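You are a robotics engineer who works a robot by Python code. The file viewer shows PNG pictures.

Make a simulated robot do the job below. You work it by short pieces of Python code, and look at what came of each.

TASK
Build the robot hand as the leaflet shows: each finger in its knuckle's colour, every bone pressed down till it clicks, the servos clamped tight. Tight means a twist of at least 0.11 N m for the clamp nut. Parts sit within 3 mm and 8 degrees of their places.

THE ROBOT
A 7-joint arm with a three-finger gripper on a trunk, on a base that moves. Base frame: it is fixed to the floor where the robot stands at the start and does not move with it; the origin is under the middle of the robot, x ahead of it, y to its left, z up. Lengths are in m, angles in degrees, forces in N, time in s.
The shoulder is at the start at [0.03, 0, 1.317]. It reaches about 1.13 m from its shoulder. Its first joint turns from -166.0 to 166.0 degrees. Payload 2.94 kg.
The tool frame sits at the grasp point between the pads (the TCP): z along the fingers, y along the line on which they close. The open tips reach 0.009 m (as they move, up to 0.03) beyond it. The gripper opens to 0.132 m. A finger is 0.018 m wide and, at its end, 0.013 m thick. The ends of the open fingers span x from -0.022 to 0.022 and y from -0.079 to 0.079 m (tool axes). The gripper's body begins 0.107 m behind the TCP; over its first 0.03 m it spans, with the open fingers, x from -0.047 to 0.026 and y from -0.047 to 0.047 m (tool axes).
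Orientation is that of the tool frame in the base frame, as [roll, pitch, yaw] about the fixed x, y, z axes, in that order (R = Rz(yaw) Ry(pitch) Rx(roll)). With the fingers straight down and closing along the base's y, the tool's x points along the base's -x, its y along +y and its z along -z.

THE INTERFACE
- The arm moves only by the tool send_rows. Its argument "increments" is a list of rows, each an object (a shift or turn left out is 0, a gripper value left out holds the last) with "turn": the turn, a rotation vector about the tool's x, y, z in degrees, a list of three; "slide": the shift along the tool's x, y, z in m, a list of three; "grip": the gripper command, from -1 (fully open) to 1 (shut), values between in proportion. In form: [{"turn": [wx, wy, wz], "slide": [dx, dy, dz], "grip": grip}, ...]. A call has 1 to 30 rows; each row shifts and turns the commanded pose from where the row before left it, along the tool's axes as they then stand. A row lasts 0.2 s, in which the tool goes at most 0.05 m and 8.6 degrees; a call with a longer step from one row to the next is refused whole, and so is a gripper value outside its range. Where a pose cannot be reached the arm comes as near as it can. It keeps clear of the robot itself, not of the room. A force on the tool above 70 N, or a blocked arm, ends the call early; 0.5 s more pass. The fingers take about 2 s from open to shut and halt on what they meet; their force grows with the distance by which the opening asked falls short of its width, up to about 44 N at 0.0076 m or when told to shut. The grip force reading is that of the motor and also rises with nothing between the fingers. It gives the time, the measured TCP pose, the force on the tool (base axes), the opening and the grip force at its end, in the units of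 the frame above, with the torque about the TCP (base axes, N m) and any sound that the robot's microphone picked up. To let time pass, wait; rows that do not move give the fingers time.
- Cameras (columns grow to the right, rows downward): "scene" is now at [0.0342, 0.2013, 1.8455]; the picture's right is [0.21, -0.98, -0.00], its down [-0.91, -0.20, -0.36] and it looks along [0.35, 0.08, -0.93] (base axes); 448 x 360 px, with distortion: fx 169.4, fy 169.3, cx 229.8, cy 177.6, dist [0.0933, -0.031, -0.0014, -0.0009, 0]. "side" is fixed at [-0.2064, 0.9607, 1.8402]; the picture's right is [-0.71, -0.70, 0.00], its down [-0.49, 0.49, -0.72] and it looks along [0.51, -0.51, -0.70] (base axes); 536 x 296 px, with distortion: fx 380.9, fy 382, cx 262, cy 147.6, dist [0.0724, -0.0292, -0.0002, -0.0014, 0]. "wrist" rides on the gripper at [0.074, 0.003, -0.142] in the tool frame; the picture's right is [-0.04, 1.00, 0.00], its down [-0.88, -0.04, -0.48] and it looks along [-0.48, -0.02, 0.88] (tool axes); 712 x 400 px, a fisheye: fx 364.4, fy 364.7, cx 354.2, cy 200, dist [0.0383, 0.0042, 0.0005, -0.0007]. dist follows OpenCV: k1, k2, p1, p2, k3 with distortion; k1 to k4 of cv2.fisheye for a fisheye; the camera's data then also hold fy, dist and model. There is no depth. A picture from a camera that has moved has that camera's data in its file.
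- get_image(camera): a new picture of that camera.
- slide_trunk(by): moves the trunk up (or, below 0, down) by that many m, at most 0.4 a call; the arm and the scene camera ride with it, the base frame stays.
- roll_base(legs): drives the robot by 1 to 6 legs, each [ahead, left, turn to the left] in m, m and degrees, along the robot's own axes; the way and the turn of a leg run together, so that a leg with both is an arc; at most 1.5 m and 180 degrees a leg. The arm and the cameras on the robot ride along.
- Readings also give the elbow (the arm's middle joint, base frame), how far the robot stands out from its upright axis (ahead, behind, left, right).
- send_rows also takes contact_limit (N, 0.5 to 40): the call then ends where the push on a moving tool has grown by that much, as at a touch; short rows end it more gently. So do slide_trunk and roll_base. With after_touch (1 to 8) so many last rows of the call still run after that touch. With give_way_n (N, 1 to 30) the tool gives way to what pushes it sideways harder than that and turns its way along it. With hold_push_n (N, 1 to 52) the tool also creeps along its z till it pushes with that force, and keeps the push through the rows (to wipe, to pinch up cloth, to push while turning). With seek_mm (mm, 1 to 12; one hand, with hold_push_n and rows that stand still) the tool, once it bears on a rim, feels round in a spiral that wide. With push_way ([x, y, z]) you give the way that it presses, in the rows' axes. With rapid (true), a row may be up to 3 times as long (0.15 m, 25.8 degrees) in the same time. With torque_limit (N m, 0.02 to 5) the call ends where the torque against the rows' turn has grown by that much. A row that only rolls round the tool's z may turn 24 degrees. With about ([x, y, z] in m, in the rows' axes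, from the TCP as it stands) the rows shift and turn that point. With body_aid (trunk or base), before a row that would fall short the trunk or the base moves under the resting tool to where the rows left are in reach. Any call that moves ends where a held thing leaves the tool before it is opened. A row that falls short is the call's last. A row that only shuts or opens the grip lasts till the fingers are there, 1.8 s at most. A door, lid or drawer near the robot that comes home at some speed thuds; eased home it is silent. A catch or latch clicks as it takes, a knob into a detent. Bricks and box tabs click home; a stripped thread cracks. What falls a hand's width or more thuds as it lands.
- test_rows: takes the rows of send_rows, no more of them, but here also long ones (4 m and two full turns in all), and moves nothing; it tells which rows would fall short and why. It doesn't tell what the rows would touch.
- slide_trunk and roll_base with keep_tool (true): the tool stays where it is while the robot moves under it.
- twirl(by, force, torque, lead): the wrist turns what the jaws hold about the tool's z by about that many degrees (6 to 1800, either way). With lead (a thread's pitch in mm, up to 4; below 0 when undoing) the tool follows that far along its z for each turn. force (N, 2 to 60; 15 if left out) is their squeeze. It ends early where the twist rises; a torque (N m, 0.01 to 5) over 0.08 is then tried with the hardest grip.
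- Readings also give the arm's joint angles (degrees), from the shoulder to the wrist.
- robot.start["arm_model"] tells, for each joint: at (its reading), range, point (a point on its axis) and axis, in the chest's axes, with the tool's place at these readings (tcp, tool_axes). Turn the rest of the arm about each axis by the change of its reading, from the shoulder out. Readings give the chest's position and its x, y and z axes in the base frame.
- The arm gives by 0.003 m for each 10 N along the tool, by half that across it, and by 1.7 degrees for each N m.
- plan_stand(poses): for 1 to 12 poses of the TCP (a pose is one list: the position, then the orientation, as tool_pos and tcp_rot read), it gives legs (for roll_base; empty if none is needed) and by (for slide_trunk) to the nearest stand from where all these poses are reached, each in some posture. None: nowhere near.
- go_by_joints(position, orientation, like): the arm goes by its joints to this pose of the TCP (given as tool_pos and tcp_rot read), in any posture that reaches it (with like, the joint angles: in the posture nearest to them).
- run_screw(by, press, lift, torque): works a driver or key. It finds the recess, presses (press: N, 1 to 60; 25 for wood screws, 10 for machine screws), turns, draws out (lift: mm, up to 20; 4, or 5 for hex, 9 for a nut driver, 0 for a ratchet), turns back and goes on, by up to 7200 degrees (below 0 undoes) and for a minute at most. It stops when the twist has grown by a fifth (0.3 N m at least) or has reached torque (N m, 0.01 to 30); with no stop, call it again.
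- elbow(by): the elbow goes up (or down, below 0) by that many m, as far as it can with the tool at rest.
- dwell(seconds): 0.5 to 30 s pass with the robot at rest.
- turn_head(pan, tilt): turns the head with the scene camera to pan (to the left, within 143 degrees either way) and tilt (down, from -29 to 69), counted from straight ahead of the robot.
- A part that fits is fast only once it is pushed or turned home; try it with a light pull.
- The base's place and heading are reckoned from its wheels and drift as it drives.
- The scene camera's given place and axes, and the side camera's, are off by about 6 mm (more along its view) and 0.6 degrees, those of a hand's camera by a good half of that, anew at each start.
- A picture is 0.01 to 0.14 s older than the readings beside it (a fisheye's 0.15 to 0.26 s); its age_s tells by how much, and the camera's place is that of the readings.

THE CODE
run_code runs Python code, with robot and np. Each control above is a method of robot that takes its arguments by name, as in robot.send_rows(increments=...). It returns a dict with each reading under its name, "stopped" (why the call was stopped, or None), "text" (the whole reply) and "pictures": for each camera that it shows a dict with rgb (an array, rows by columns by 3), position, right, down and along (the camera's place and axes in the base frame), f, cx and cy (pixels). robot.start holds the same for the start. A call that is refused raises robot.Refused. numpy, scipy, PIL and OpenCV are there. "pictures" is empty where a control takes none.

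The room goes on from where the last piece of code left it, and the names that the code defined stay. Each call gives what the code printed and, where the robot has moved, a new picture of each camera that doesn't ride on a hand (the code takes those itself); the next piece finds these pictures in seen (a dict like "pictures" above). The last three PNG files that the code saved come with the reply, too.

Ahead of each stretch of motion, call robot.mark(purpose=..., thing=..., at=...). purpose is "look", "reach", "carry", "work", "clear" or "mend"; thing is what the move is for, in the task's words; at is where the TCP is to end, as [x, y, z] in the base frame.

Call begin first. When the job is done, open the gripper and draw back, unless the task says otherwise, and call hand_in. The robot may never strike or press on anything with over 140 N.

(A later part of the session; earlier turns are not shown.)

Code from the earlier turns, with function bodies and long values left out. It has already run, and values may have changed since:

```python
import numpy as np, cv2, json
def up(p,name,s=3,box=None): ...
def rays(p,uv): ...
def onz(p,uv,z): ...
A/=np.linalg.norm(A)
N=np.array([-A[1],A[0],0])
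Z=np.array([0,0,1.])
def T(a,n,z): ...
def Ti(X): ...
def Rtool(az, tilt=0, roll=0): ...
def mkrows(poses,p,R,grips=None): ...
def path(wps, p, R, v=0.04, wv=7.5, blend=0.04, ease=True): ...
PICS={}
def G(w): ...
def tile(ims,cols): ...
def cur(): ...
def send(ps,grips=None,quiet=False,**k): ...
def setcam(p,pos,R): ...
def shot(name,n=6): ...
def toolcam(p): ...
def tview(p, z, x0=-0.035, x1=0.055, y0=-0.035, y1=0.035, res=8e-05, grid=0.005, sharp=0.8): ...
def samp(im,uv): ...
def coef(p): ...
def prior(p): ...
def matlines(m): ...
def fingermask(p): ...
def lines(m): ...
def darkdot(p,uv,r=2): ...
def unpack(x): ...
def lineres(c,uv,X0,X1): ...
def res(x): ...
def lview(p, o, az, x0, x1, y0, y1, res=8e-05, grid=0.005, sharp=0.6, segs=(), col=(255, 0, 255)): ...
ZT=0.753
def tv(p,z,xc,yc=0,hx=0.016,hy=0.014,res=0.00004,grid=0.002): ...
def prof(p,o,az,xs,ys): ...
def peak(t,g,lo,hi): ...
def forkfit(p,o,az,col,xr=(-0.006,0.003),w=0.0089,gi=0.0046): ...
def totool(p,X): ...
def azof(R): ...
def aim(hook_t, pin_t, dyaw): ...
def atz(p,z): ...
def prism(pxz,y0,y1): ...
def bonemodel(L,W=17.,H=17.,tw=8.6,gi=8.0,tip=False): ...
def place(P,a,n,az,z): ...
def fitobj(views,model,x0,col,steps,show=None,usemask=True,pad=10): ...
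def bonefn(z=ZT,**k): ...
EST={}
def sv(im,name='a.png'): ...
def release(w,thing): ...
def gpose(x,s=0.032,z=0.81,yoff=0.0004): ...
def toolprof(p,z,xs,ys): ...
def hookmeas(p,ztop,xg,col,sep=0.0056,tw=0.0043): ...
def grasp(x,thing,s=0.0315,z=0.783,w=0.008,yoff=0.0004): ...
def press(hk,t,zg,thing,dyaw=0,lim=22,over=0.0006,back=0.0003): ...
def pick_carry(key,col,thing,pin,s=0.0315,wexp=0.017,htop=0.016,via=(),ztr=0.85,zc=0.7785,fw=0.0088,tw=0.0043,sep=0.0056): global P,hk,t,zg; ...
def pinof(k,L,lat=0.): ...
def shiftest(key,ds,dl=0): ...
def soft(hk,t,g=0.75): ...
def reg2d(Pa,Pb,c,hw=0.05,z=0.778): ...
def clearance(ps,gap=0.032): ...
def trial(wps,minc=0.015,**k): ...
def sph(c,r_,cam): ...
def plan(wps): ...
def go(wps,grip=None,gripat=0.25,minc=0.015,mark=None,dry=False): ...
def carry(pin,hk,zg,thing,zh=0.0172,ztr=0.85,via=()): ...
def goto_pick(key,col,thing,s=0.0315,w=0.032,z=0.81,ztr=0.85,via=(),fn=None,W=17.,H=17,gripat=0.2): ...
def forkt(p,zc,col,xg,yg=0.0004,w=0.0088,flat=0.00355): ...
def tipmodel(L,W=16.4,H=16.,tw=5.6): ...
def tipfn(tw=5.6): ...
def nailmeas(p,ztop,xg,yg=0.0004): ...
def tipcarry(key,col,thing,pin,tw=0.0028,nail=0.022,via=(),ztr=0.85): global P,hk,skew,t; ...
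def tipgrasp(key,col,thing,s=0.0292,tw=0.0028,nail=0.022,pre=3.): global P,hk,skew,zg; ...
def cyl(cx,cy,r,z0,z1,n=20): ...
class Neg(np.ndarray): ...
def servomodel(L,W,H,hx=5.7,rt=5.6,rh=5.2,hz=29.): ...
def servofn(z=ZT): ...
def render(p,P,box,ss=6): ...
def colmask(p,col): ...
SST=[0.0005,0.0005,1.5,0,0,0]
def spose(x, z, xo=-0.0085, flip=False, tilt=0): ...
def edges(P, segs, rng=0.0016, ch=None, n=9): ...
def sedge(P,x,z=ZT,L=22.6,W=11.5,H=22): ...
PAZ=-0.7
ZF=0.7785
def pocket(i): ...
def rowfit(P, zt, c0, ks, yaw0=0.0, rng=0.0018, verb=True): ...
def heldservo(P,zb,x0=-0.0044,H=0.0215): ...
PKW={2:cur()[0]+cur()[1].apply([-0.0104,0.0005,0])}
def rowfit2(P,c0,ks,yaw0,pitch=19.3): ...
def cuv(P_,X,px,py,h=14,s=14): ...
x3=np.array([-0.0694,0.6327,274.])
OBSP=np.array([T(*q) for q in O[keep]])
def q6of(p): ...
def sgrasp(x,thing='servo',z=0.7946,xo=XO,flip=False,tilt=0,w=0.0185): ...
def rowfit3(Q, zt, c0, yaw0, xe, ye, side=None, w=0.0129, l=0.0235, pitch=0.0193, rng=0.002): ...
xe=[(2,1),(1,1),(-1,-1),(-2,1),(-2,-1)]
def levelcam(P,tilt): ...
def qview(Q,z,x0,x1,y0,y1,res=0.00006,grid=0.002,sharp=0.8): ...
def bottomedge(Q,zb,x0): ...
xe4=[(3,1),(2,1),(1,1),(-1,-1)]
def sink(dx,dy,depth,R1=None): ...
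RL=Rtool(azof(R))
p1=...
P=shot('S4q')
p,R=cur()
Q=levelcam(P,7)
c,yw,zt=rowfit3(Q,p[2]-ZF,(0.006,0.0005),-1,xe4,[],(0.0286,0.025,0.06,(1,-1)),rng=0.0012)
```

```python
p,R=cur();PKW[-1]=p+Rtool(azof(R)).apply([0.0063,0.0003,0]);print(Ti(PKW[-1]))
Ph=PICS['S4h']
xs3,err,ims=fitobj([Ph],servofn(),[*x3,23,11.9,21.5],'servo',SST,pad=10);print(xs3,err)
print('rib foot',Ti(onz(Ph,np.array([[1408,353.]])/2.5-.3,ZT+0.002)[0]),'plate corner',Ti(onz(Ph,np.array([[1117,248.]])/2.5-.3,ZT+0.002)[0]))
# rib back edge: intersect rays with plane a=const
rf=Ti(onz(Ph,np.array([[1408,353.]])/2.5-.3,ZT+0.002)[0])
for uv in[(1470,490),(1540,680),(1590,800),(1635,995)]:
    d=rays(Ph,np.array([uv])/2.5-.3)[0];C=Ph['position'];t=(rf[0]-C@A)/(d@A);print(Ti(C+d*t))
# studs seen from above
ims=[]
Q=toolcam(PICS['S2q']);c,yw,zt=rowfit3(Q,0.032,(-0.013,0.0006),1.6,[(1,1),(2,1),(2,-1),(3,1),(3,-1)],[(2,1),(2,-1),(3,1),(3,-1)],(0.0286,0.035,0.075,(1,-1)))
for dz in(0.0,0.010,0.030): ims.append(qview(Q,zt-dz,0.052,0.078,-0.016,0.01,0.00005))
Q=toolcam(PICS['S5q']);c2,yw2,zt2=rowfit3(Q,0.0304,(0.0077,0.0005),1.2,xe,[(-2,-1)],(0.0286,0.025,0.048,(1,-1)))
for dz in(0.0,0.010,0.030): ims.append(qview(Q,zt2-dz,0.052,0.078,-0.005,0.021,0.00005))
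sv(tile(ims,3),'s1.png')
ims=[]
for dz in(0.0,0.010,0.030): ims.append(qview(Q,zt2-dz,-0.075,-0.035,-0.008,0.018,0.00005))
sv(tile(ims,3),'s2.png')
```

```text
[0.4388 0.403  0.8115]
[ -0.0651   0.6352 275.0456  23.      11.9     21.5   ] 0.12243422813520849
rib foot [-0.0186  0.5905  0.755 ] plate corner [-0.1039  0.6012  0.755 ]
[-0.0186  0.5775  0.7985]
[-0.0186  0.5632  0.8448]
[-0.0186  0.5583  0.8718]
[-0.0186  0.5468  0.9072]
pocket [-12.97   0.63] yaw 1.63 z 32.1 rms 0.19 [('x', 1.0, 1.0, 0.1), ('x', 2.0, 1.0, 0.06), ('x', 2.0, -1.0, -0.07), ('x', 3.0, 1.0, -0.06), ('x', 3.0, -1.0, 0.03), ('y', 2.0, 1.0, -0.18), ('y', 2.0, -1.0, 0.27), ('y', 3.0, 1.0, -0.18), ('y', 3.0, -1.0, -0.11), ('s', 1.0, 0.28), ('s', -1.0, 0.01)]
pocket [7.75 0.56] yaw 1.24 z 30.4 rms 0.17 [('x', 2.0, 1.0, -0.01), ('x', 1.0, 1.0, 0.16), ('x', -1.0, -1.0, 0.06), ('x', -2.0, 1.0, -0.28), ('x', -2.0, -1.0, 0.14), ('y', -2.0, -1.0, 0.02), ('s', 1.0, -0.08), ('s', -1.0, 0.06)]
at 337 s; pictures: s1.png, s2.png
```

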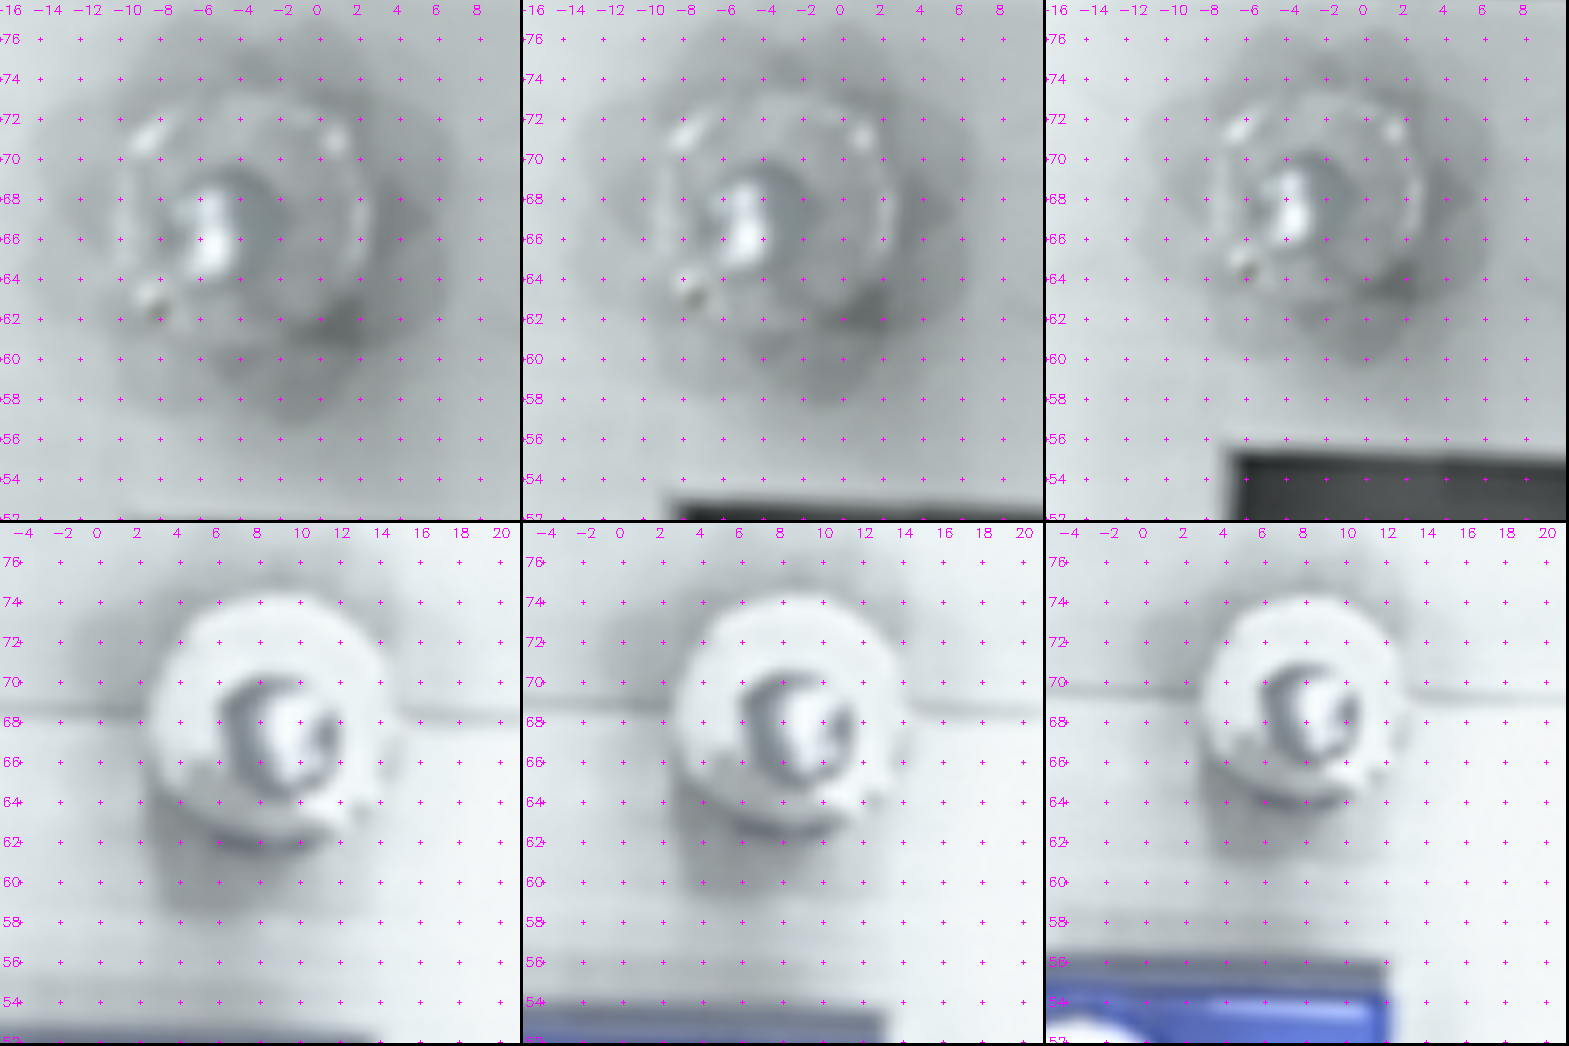

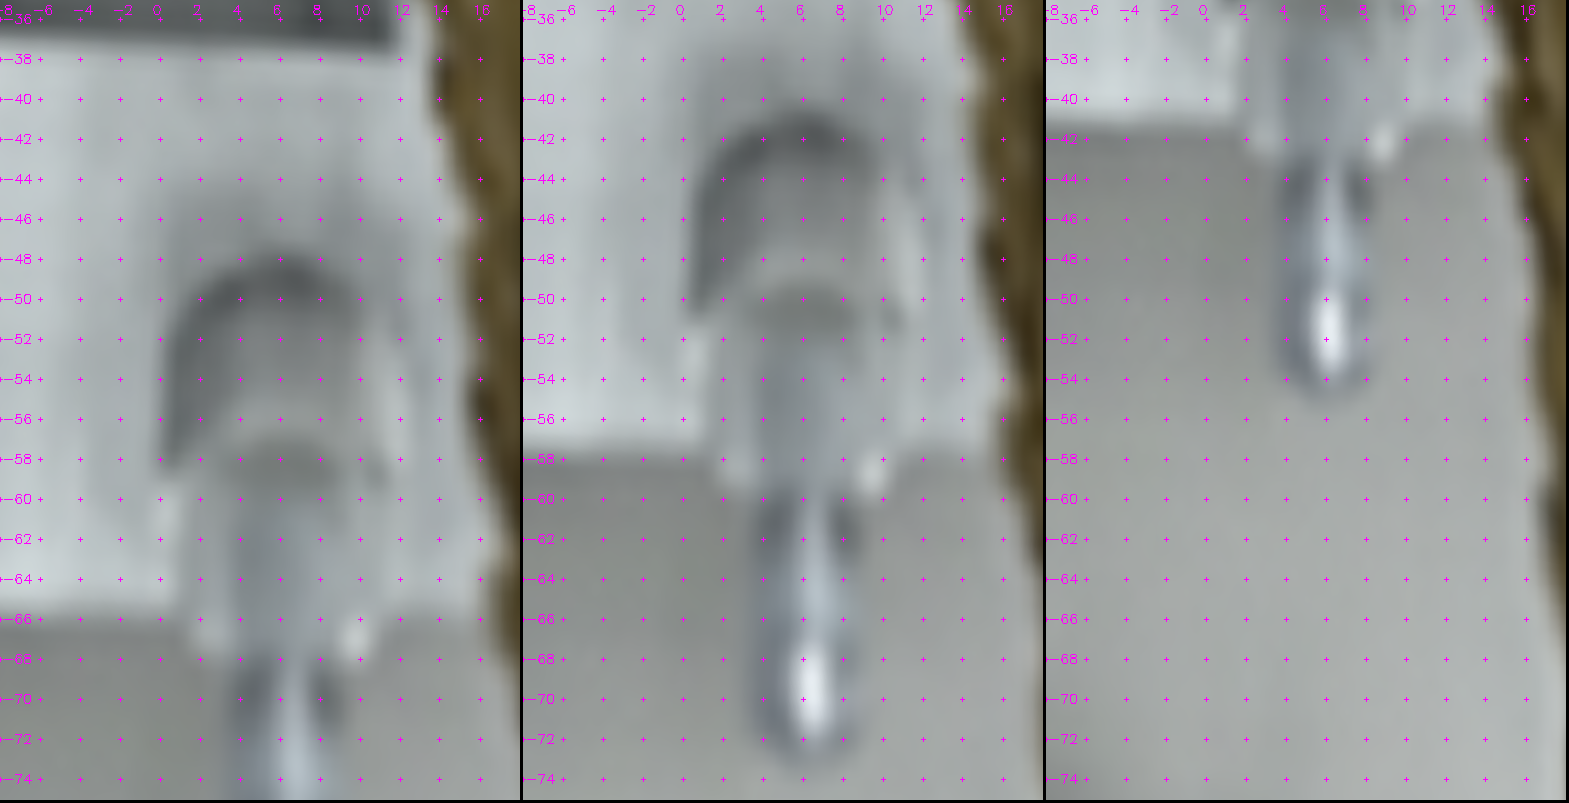

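```python
O=np.array([Ti(q) for q in OBSP]);onface=np.abs(O[:,1]-(0.417+(O[:,2]-0.757)*(0.14/0.267)))<0.006
rib=(~onface)&(np.abs(O[:,0]+0.035)<0.004);print(rib.sum());O[rib,0]=-0.022;O[rib,1]=np.minimum(O[rib,1],0.591-(O[rib,2]-0.755)*0.28)
OBSP=np.array([T(*q) for q in O])
p,R=cur();x3=np.array([-0.0685,0.635,275.5]);p1,R1=spose(x3,0.816,-0.011)
wps=[(atz(p,0.878),R),(T(0.44,0.67,0.88),Rtool(180)),(T(0.15,0.715,0.87),Rtool(183)),(atz(p1,0.862)+N*0.02,R1),(p1,R1)]
go(wps,dry=True);print(clearance([spose(x3,0.7946,-0.011)],0.036))
release(0.029,'servo')
go(wps,grip=G(0.036),gripat=0.3,minc=0.005,mark=dict(purpose='reach',thing='servo',at=p1.tolist()))
P=shot('S3h');up(P,'s1.png',2.5)
xs,err,ims=fitobj([P],servofn(),[*x3,23,11.9,21.5],'servo',SST,pad=14);print(xs,err);sv(ims[0],'s2.png')
for o in sedge(P,xs,ZT,23,11.9,21.5): print((o*1e3).round(2))
```

```text
254
26  every row is in reach {'leaflet': (0.019, 'finger', [-0.06, 0.64, 0.82]), 'wall': (0.111, 'finger', [0.16, 0.71, 0.87]), 'reach': 0.672}
{'leaflet': (0.015, 'finger', [-0.06, 0.64, 0.79]), 'wall': (0.184, 'finger', [-0.06, 0.64, 0.79]), 'reach': 0.646}
26  every row is in reach {'leaflet': (0.019, 'finger', [-0.06, 0.64, 0.82]), 'wall': (0.111, 'finger', [0.16, 0.71, 0.87]), 'reach': 0.672}
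t 343.3 anz [-0.0583  0.6359  0.8174] cmd [-0.0578  0.6363  0.8163] rot [179.9, 0.0, -31.7] F [-0.2  0.5  0.5] Tq [-0.    0.04 -0.02] gap 0.0358 gf 0.0 q [-17.7, 29.8, 30.9, 76.1, 0.0, 42.9, -72.8]
  >> mean force: [0.31, 0.06, -0.23]
[ -0.0692   0.6355 277.6338  23.      11.9     21.5   ] 0.05742507897467379
[ 0.21  0.18  0.06 -0.13 -0.27 -0.29  0.   -0.07  0.  ]
[ 0.53  0.36  0.21  0.24  0.1   0.13 -0.11  0.01 -0.13]
[ 0.52  0.44  0.39  0.32  0.23  0.18  0.12  0.09 -0.06]
[-0.13 -0.03  0.05  0.14  0.07 -0.3  -0.28 -0.18 -0.13]
[ 0.16  0.19  0.29  0.29  0.25  0.05 -0.08 -0.09 -0.08]
[-0.04  0.04  0.18 -0.18 -0.18  0.1   0.17  0.22  0.2 ]
at 343 s; pictures: scene, side, s1.png, s2.png
```

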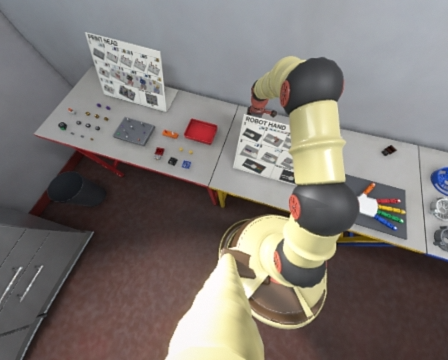

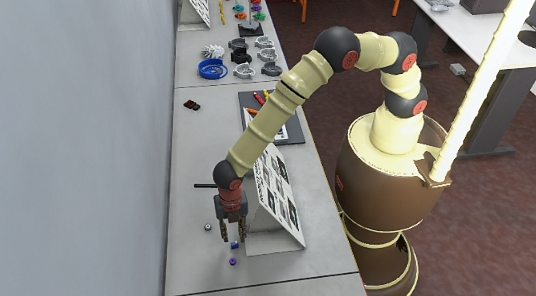

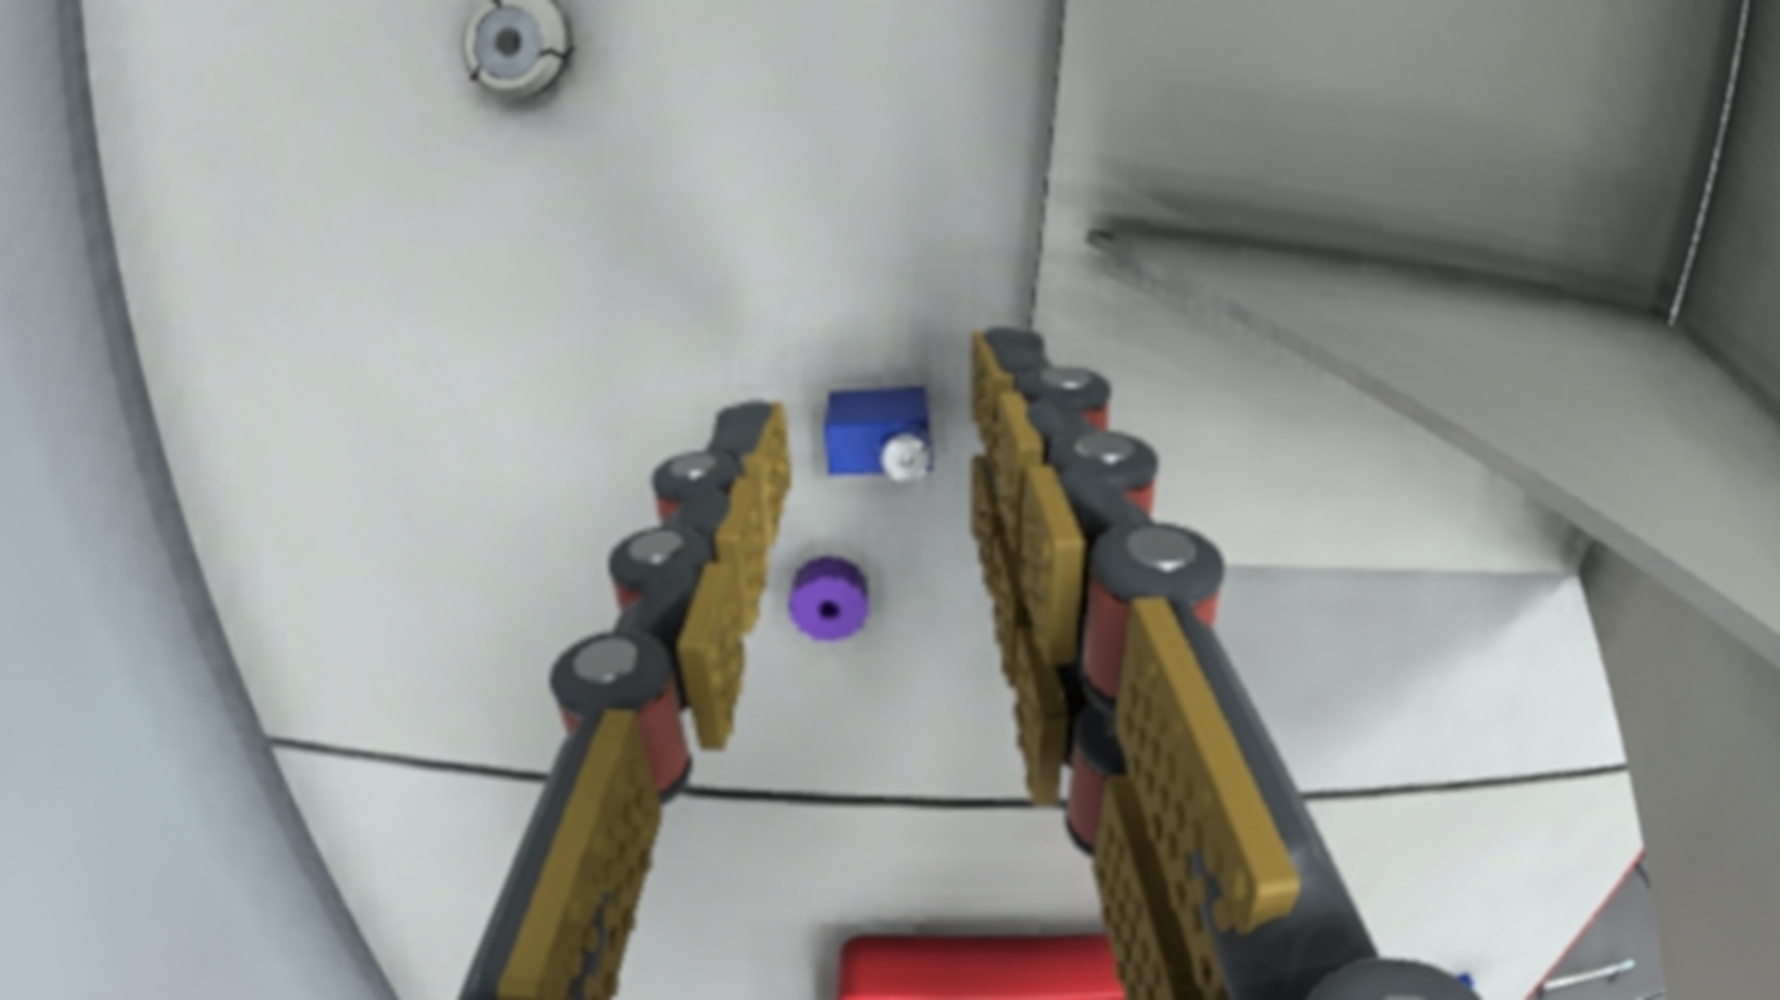

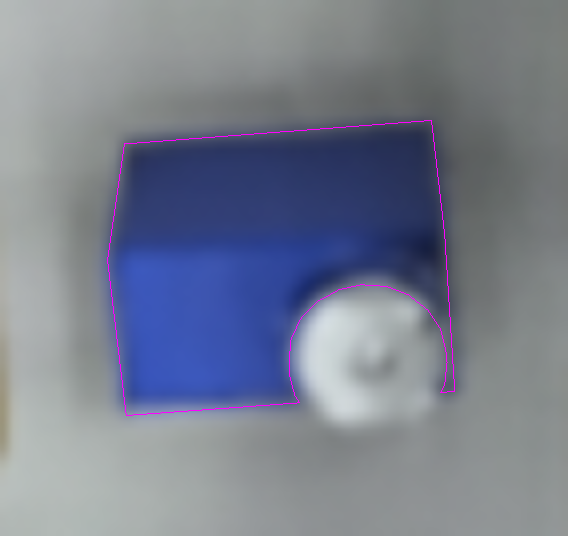

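```python
x=np.array([xs[0]+0.0001,xs[1],276.4]);EST['S3'][:3]=x
sgrasp(x,xo=-0.0108,z=0.7948)
P=shot('S3g');p,R=cur();heldservo(P,p[2]-ZT,-0.0052);print(p[2]-ZT)
sv(tile([tview(P,z,-0.03,0.015,-0.022,0.022,0.00006,0.002) for z in (p[2]-ZT,p[2]-ZT-0.0215)],2),'s2.png')
```

```text
t 345.9 anz [-0.0571  0.6385  0.7942] cmd [-0.0581  0.6375  0.7946] rot [-179.8, -0.1, -30.7] F [ 0.1 -0.2  0.1] Tq [0.   0.01 0.  ] gap 0.023 gf 21.4 q [-17.7, 31.3, 31.7, 75.7, -0.2, 40.8, -73.6]
  >> mean force: [-0.25, 0.09, -0.27]
bottom edge x -5.18 yaw 0.88 | top edge -4.55 yaw 2.05 | far top -15.49 yaw -28.97 | ends [-12.4 -12.3 -12.2 -12.1 -12.2 -12.2 -12.  -11.9 -11.8] [12.5 13.1 13.1 13.1 13.1 13.1 13.1 13.1 13. ]
0.041649999999999965
at 346 s; pictures: scene, side, s2.png
```

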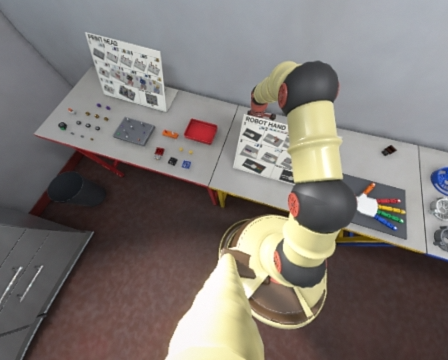

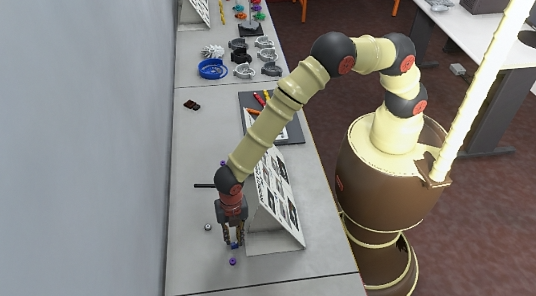

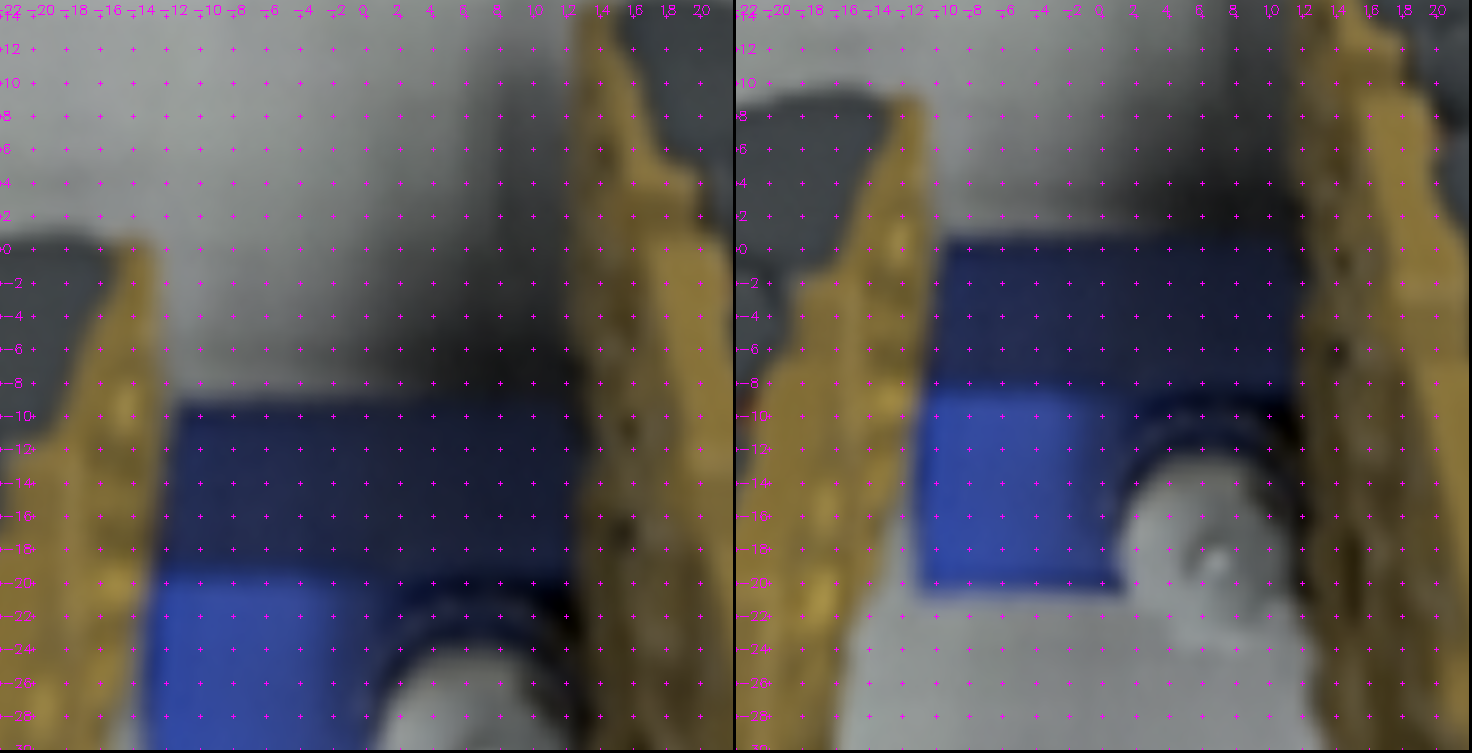

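```python
p,R=cur();p1=p+R.apply([-0.0037,0,0])
robot.mark(purpose='mend',thing='servo',at=p1.tolist())
send([(p,R),(p1,R),(p1,R),(p1,R),(p1,R),(p1,R)],[G(0.028),None,None,G(0.0185),None,None])
P=shot('S3g2');p,R=cur();heldservo(P,p[2]-ZT,-0.0052);print(p[2]-ZT)
sv(tile([tview(P,z,-0.03,0.015,-0.022,0.022,0.00006,0.002) for z in (p[2]-ZT,p[2]-ZT-0.0215)],2),'s2.png')
```

```text
t 348.6 anz [-0.0611  0.6375  0.7937] cmd [-0.0616  0.6372  0.7944] rot [179.9, -0.3, -30.8] F [-0.4 -0.4  0.1] Tq [0.02 0.01 0.  ] gap 0.023 gf 21.0 q [-18.1, 31.7, 31.6, 75.4, -0.4, 41.1, -73.0]
  >> mean force: [-0.01, 0.01, 0.0]
bottom edge x -5.46 yaw -3.79 | top edge -6.33 yaw 8.03 | far top -17.56 yaw 1.97 | ends [-11.7 -11.4 -11.2 -11.1 -11.1 -11.2 -11.4 -11.4 -11.4] [12.3 12.6 12.6 12.7 12.8 12.8 12.8 12.8 12.8]
0.04141153101979078
at 349 s; pictures: scene, side, s2.png
```

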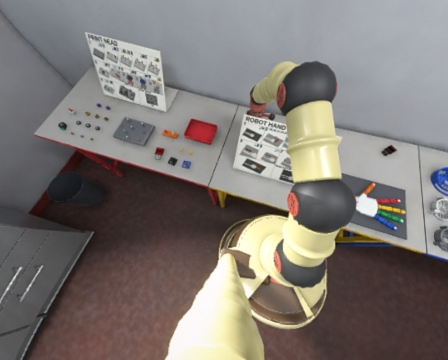

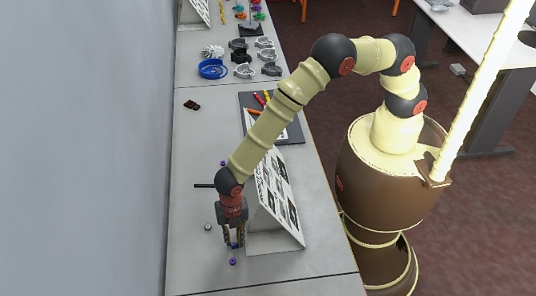

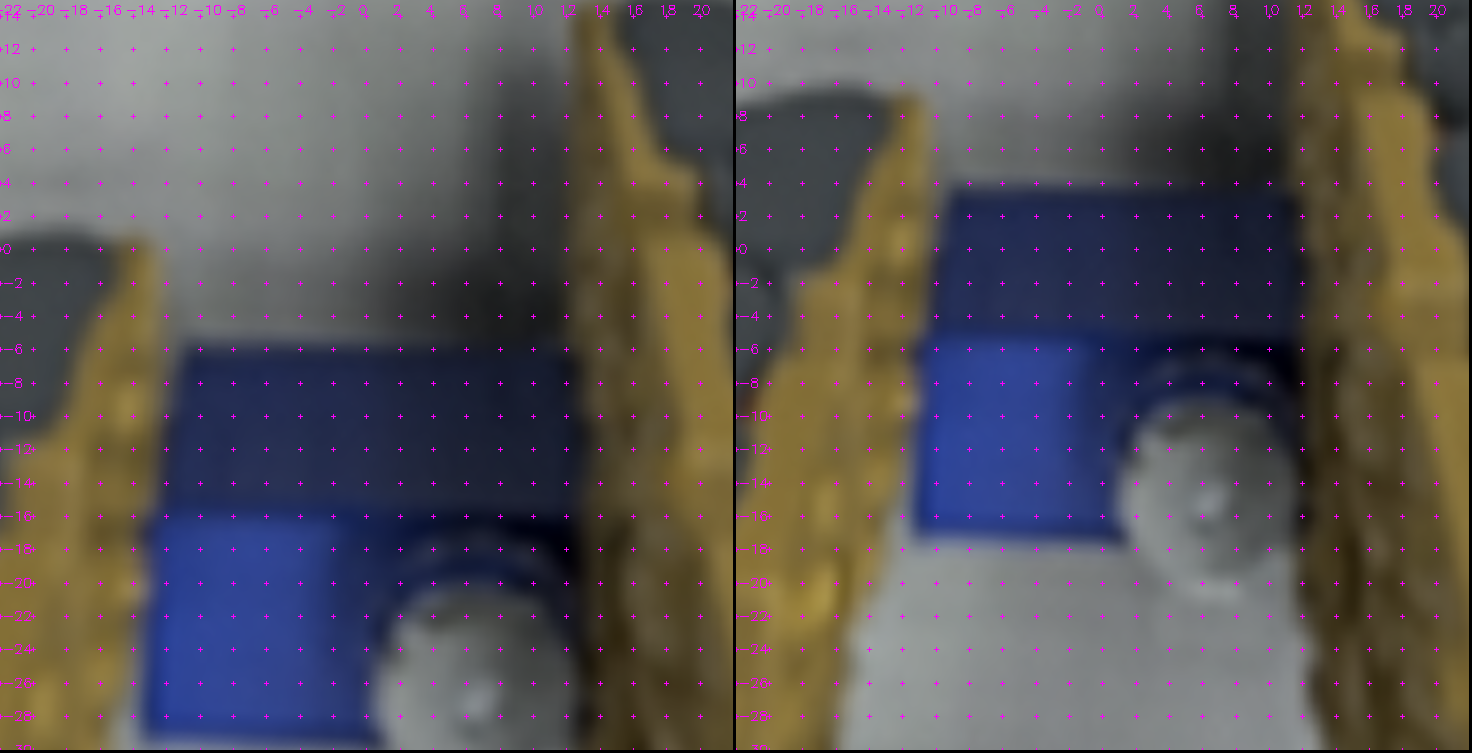

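```python
p,R=cur();R1=Rtool(PAZ+1.0)
p1=pocket(-2)+Z*0.0045-R1.apply([-0.01165,0.0012,0.0415])
wps=[(atz(p,0.862)+N*0.02,R),(T(0.15,0.715,0.875),Rtool(150)),(T(0.44,0.67,0.885),Rtool(75)),(atz(p1,0.885)+A*0.02,R1),(atz(p1,0.85),R1),(p1,R1)]
ps,rows,rapid=plan(wps);print(len(ps),rapid,[ (Ti(q[0])*1e3).round(0).tolist() for q in ps[-8:]])
go(wps,minc=0.005,dry=True)
```

```text
29 False [[433.0, 483.0, 885.0], [432.0, 453.0, 885.0], [431.0, 424.0, 885.0], [418.0, 402.0, 858.0], [412.0, 402.0, 836.0], [410.0, 402.0, 824.0], [410.0, 402.0, 824.0], [410.0, 402.0, 824.0]]
29  every row is in reach {'leaflet': (0.027, 'finger', [-0.06, 0.64, 0.82]), 'wall': (0.109, 'hand', [0.16, 0.71, 0.88]), 'reach': 0.673}
at 349 s; pictures: scene, side
```

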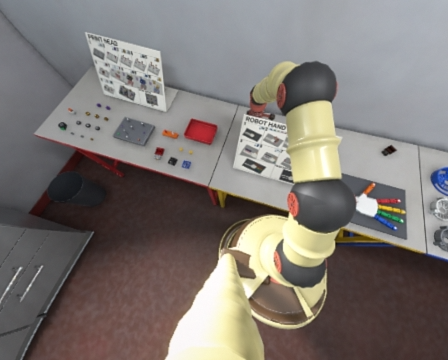

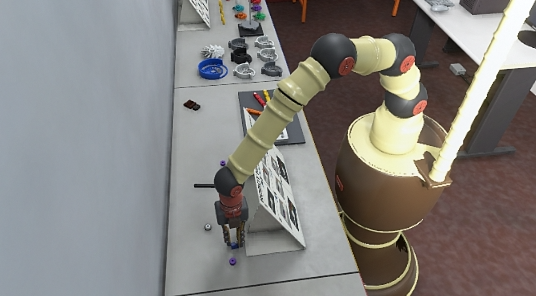

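```python
def go2(wps,final,grip=None,gripat=0.3,minc=0.005,mark=None,hold=3,dry=False,vf=0.014):
    # flowing path through wps, ending with a straight descent to final
    p,R=cur();pa,Ra=wps[-1];tail=path([final],pa,Ra,v=vf,ease=False);tail+= [tail[-1]]*hold
    for v,wv in((0.04,7.5),(0.046,8.3),(0.048,9.5),(0.052,11),(0.056,12.5),(0.06,14),(0.07,16)):
        ps=path(wps,p,R,v,wv)
        if len(ps)+len(tail)<=30: break
    ps=ps+tail;rows=mkrows(ps,p,R)
    rapid=max(np.linalg.norm(q['slide']) for q in rows)>0.0499 or max(np.linalg.norm(q['turn']) for q in rows)>8.55
    c=clearance(ps);t_=robot.test_rows(increments=rows)['text'];print(len(ps),'rapid' if rapid else '',v,wv,t_,c)
    if dry: return ps
    if not(t_.startswith('every row') and c['leaflet'][0]>minc and c['wall'][0]>0.008): raise Exception('path not clear')
    if mark: robot.mark(**mark)
    g=[None]*len(ps)
    if grip is not None: g[int(gripat*len(ps))]=grip
    return send(ps,g,**({'rapid':True} if rapid else {}))
wps=[(atz(p,0.862)+N*0.02,R),(T(0.15,0.715,0.875),Rtool(135)),(T(0.44,0.67,0.885),Rtool(65)),(atz(p1,0.89)+A*0.015,R1),(atz(p1,0.852),R1)]
go2(wps,(p1,R1),mark=dict(purpose='carry',thing='servo',at=p1.tolist()))
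P=shot('S3k');p,R=cur();Q=toolcam(P)
sv(tile([qview(Q,z,-0.06,0.06,-0.034,0.034,0.0001,0.004) for z in(p[2]-ZF,0.0415)],2),'s2.png');up(P,'s1.png',4,(220,0,520,280))
heldservo(P,0.0415,-0.0057)
```

```text
28 rapid 0.048 9.5 every row is in reach {'leaflet': (0.027, 'finger', [-0.06, 0.64, 0.82]), 'wall': (0.109, 'hand', [0.15, 0.71, 0.87]), 'reach': 0.672}
t 354.9 anz [0.4104 0.4031 0.8246] cmd [0.4105 0.4023 0.8245] rot [-180.0, 0.0, 143.4] F [-0.9  0.1 -0.3] Tq [0.   0.01 0.  ] gap 0.023 gf 20.6 q [36.5, 2.5, 42.8, 108.3, 0.1, 26.2, 57.8]
  >> mean force: [-0.25, 0.01, -0.34]
bottom edge x -5.90 yaw 0.43 | top edge -5.61 yaw -0.09 | far top -17.91 yaw 0.77 | ends [-11.  -11.  -10.9 -10.9 -10.9 -11.  -10.9 -10.9 -11.8] [12.5 12.3 12.3 12.4 12.5 12.4 12.2 12.2 12.3]
at 355 s; pictures: scene, side, s2.png, s1.png
```

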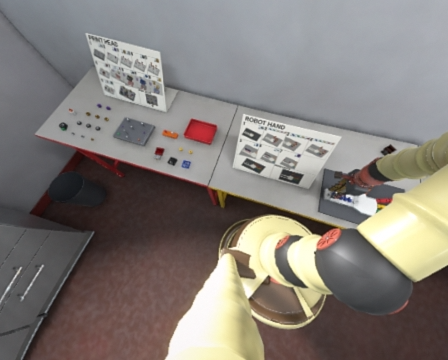

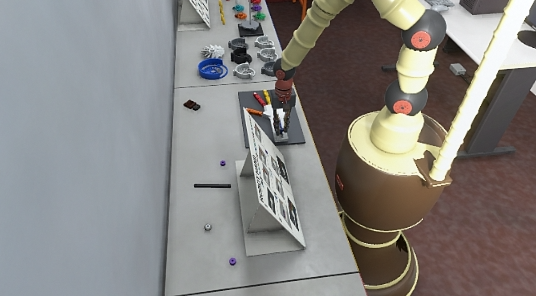

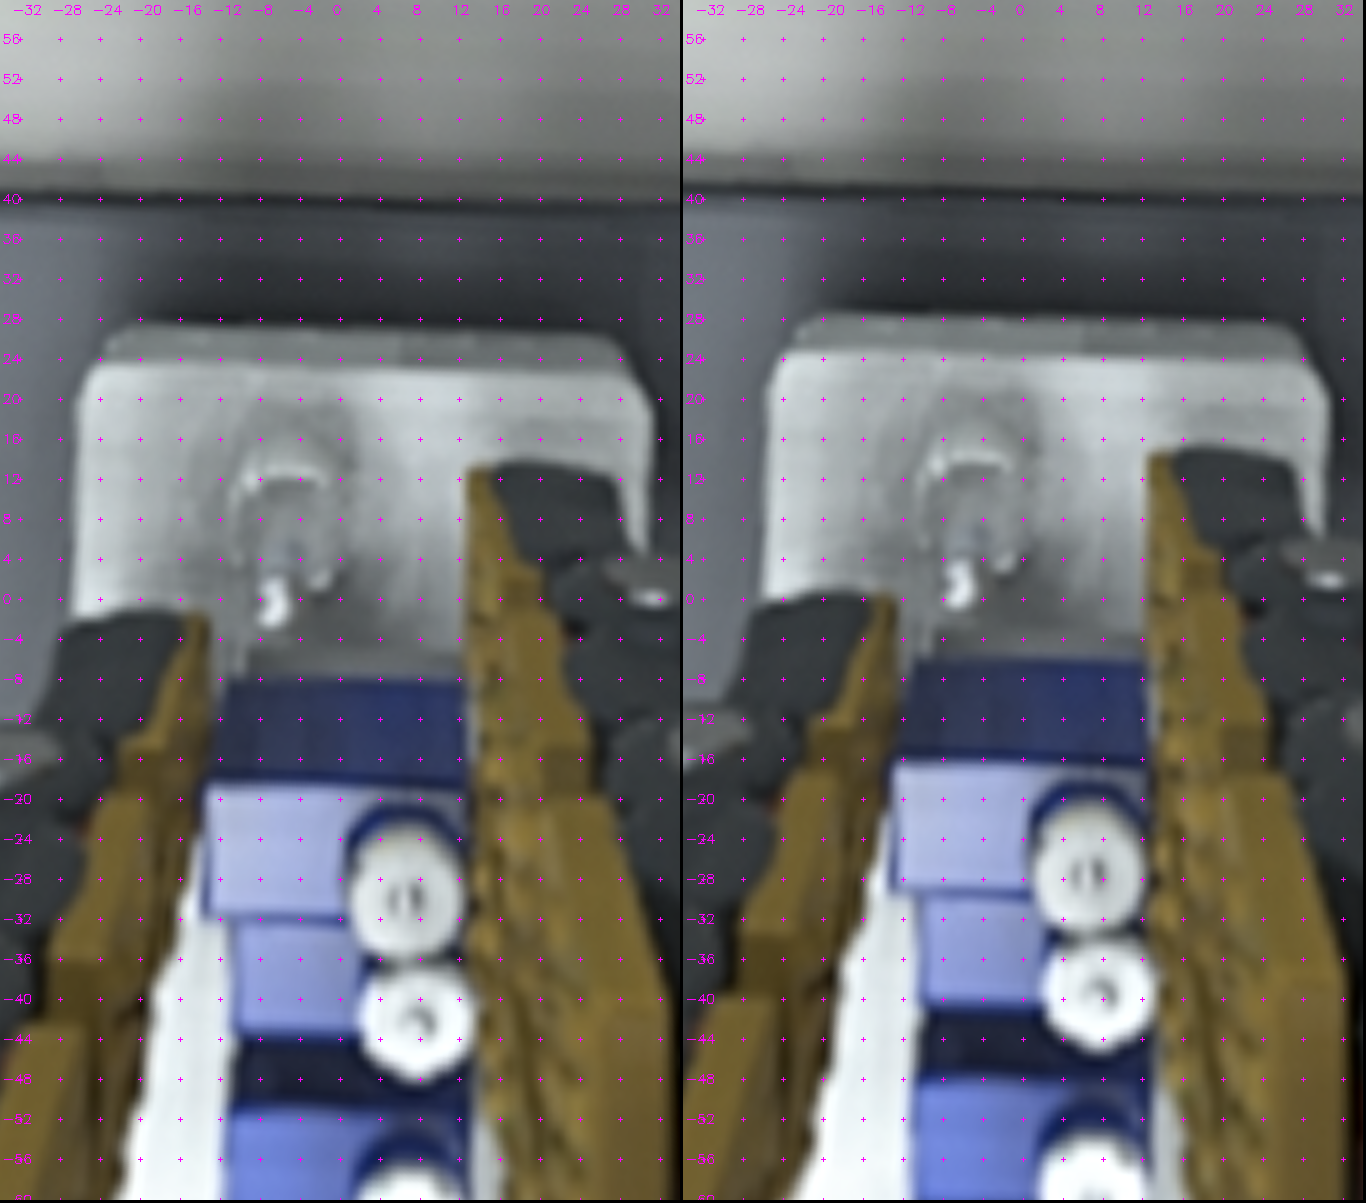

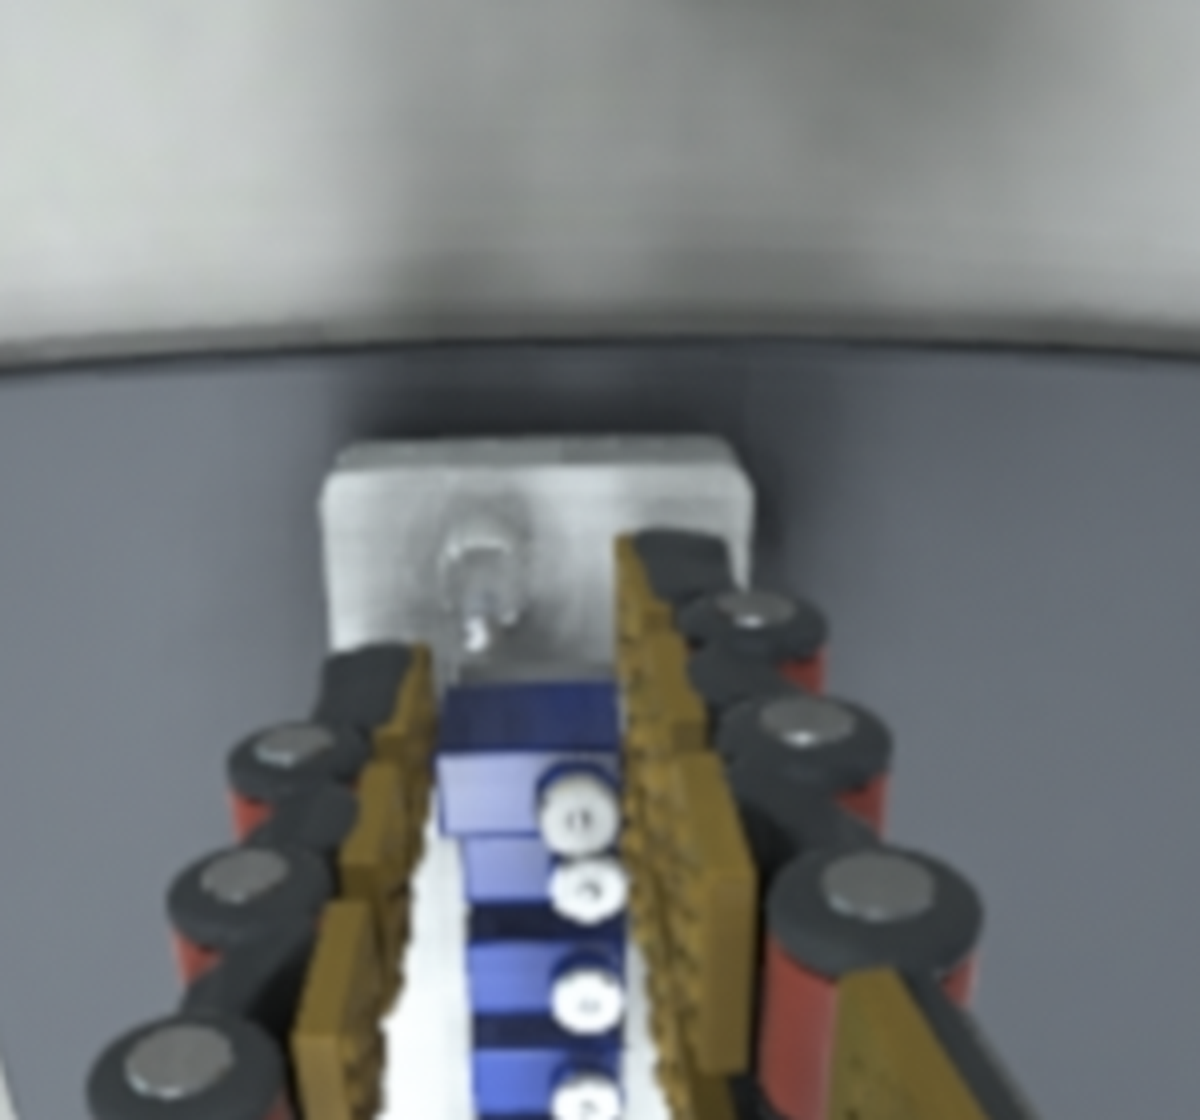

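```python
for nm,z0,c0 in(('S2q',0.032,(-0.013,0.0006)),('S2k',0.0445,(-0.0135,0.0016)),('S2k2',0.0425,(-0.0127,0.0001))):
    Q2=toolcam(PICS[nm]);c,yw,zt=rowfit3(Q2,z0,c0,1.7,[(1,1),(2,1),(2,-1),(3,1),(3,-1)],[(2,1),(2,-1),(3,1),(3,-1)],(0.0286,0.035,0.075,(1,-1)))
    u=np.array([np.cos(np.radians(yw)),np.sin(np.radians(yw)),0]);v=np.array([-u[1],u[0],0]);o=np.array([c[0],c[1],zt])+u*3*0.0193
    e=edges(Q2,[(o+u*0.035-v*0.02,o+u*0.035+v*0.02,u,-1)],0.002)[0];print('end',(35+e*1e3).round(2))
def endfit(Q,zt,c0,yaw0,de=0.0346,hw=0.0286):
    c=np.array(c0,float);yaw=np.radians(yaw0);C=Q['position']
    for it in range(4):
        u=np.array([np.cos(yaw),np.sin(yaw),0]);v=np.array([-np.sin(yaw),np.cos(yaw),0]);o=np.array([c[0],c[1],zt]);Aq=[];b=[]
        ys=np.linspace(-0.022,0.022,21);m=o+u*de;e=edges(Q,[(m+v*ys[0],m+v*ys[-1],u,-1)],0.0012,n=21)[0]
        for y_,d in zip(ys,e): Aq.append([1,0,-y_,-((m-C)@u)/(zt-C[2])]);b.append(d)
        for sg,x0,x1 in((1,0.024,0.03),(-1,0.014,0.03)):
            xs_=np.linspace(x0,x1,9);m=o+sg*v*hw;e=edges(Q,[(m+u*x0,m+u*x1,v,-sg)],0.0015)[0]
            for x_,d in zip(xs_,e): Aq.append([0,1,x_,-((m-C)@v)/(zt-C[2])]);b.append(d)
        Aq=np.array(Aq);b=np.array(b);s=np.linalg.solve(Aq.T@Aq+np.diag([1e-9,1e-9,1e-12,0.2]),Aq.T@b);c+=(s[0]*u+s[1]*v)[:2];yaw+=s[2];zt+=s[3]
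    print('pocket',(c*1e3).round(2),'yaw %.2f z %.1f rms %.2f'%(np.degrees(yaw),zt*1e3,1e3*np.std(b-Aq@s)));return c,np.degrees(yaw),zt
endfit(Q,p[2]-ZF,(-0.0115,0.0018),1);print(p[2]-ZF)
im=qview(Q,p[2]-ZF,-0.014,0.006,-0.016,0.016,0.00003);sv(np.clip((im.astype(float)-60)*2,0,255).astype(np.uint8),'s1.png')
```

```text
pocket [-12.97   0.63] yaw 1.63 z 32.1 rms 0.19 [('x', 1.0, 1.0, 0.1), ('x', 2.0, 1.0, 0.06), ('x', 2.0, -1.0, -0.07), ('x', 3.0, 1.0, -0.06), ('x', 3.0, -1.0, 0.03), ('y', 2.0, 1.0, -0.18), ('y', 2.0, -1.0, 0.27), ('y', 3.0, 1.0, -0.18), ('y', 3.0, -1.0, -0.11), ('s', 1.0, 0.28), ('s', -1.0, 0.01)]
end [34.93 34.86 34.94 34.88 34.95 34.91 34.96 34.92 34.83]
pocket [-13.11   1.67] yaw 1.76 z 44.1 rms 0.13 [('x', 1.0, 1.0, -0.02), ('x', 2.0, 1.0, 0.03), ('x', 2.0, -1.0, 0.02), ('x', 3.0, 1.0, -0.07), ('x', 3.0, -1.0, 0.03), ('y', 2.0, 1.0, -0.12), ('y', 2.0, -1.0, 0.02), ('y', 3.0, 1.0, -0.1), ('y', 3.0, -1.0, 0.05), ('s', 1.0, 0.2), ('s', -1.0, 0.0)]
end [34.8  34.72 34.89 34.88 34.88 34.94 34.87 34.82 34.8 ]
pocket [-12.39   0.1 ] yaw 2.18 z 41.9 rms 0.10 [('x', 1.0, 1.0, 0.01), ('x', 2.0, 1.0, -0.07), ('x', 2.0, -1.0, 0.03), ('x', 3.0, 1.0, 0.01), ('x', 3.0, -1.0, -0.01), ('y', 2.0, 1.0, -0.12), ('y', 2.0, -1.0, 0.11), ('y', 3.0, 1.0, 0.1), ('y', 3.0, -1.0, -0.02), ('s', 1.0, 0.04), ('s', -1.0, -0.03)]
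end [34.67 34.86 34.84 34.89 34.86 34.84 34.87 34.91 34.86]
pocket [-11.3    1.76] yaw 1.53 z 45.6 rms 0.14
0.04602499999999998
at 355 s; pictures: s1.png
```

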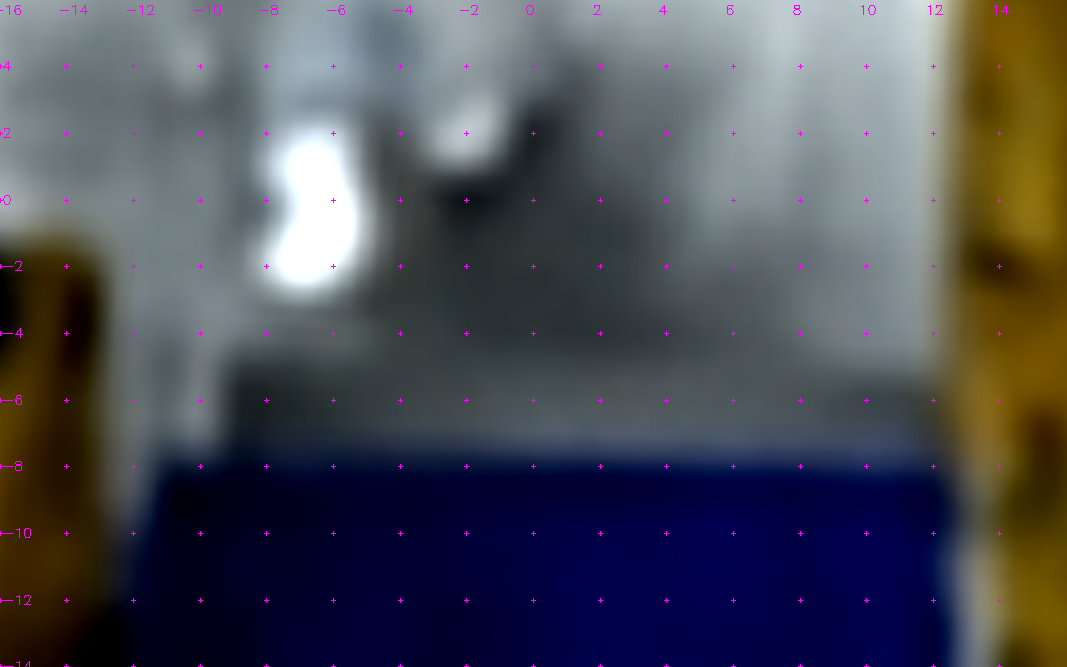

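```python
p,R=cur();R1=Rtool(azof(R)-0.7)
p1=p+R.apply([0.0002,0.0011,0.0024])
robot.mark(purpose='carry',thing='servo',at=(p1-Z*0.012).tolist())
send([(p1,R1)]*4)
P=shot('S3k2');p,R=cur();Q=toolcam(P)
c,yw,zt=endfit(Q,p[2]-ZF,(-0.0118,0.0007),0.7,de=0.03487);print(p[2]-ZF)
heldservo(P,0.0415,-0.0057)
im=qview(Q,0.0415,-0.014,0.006,-0.016,0.016,0.00003);sv(np.clip((im.astype(float)-40)*1.7,0,255).astype(np.uint8),'s1.png')
```

```text
t 355.8 anz [0.4105 0.4028 0.822 ] cmd [0.4103 0.4033 0.8221] rot [-179.8, 0.0, 142.6] F [ 1.1  0.6 -0.2] Tq [ 0.02 -0.02  0.  ] gap 0.023 gf 20.1 q [36.5, 2.9, 42.9, 108.1, 0.2, 26.1, 58.7]
  >> mean force: [0.21, 0.29, -0.42]
pocket [-13.27   0.66] yaw 0.33 z 43.4 rms 0.11
0.04359374999999999
bottom edge x -5.63 yaw 4.41 | top edge -5.61 yaw 0.03 | far top -19.13 yaw -0.63 | ends [-11.4 -11.3 -11.3 -11.2 -11.2 -11.1 -11.  -12.  -12. ] [12.1 11.9 11.8 11.8 11.7 11.7 13.1 13.  12.9]
at 356 s; pictures: scene, side, s1.png
```

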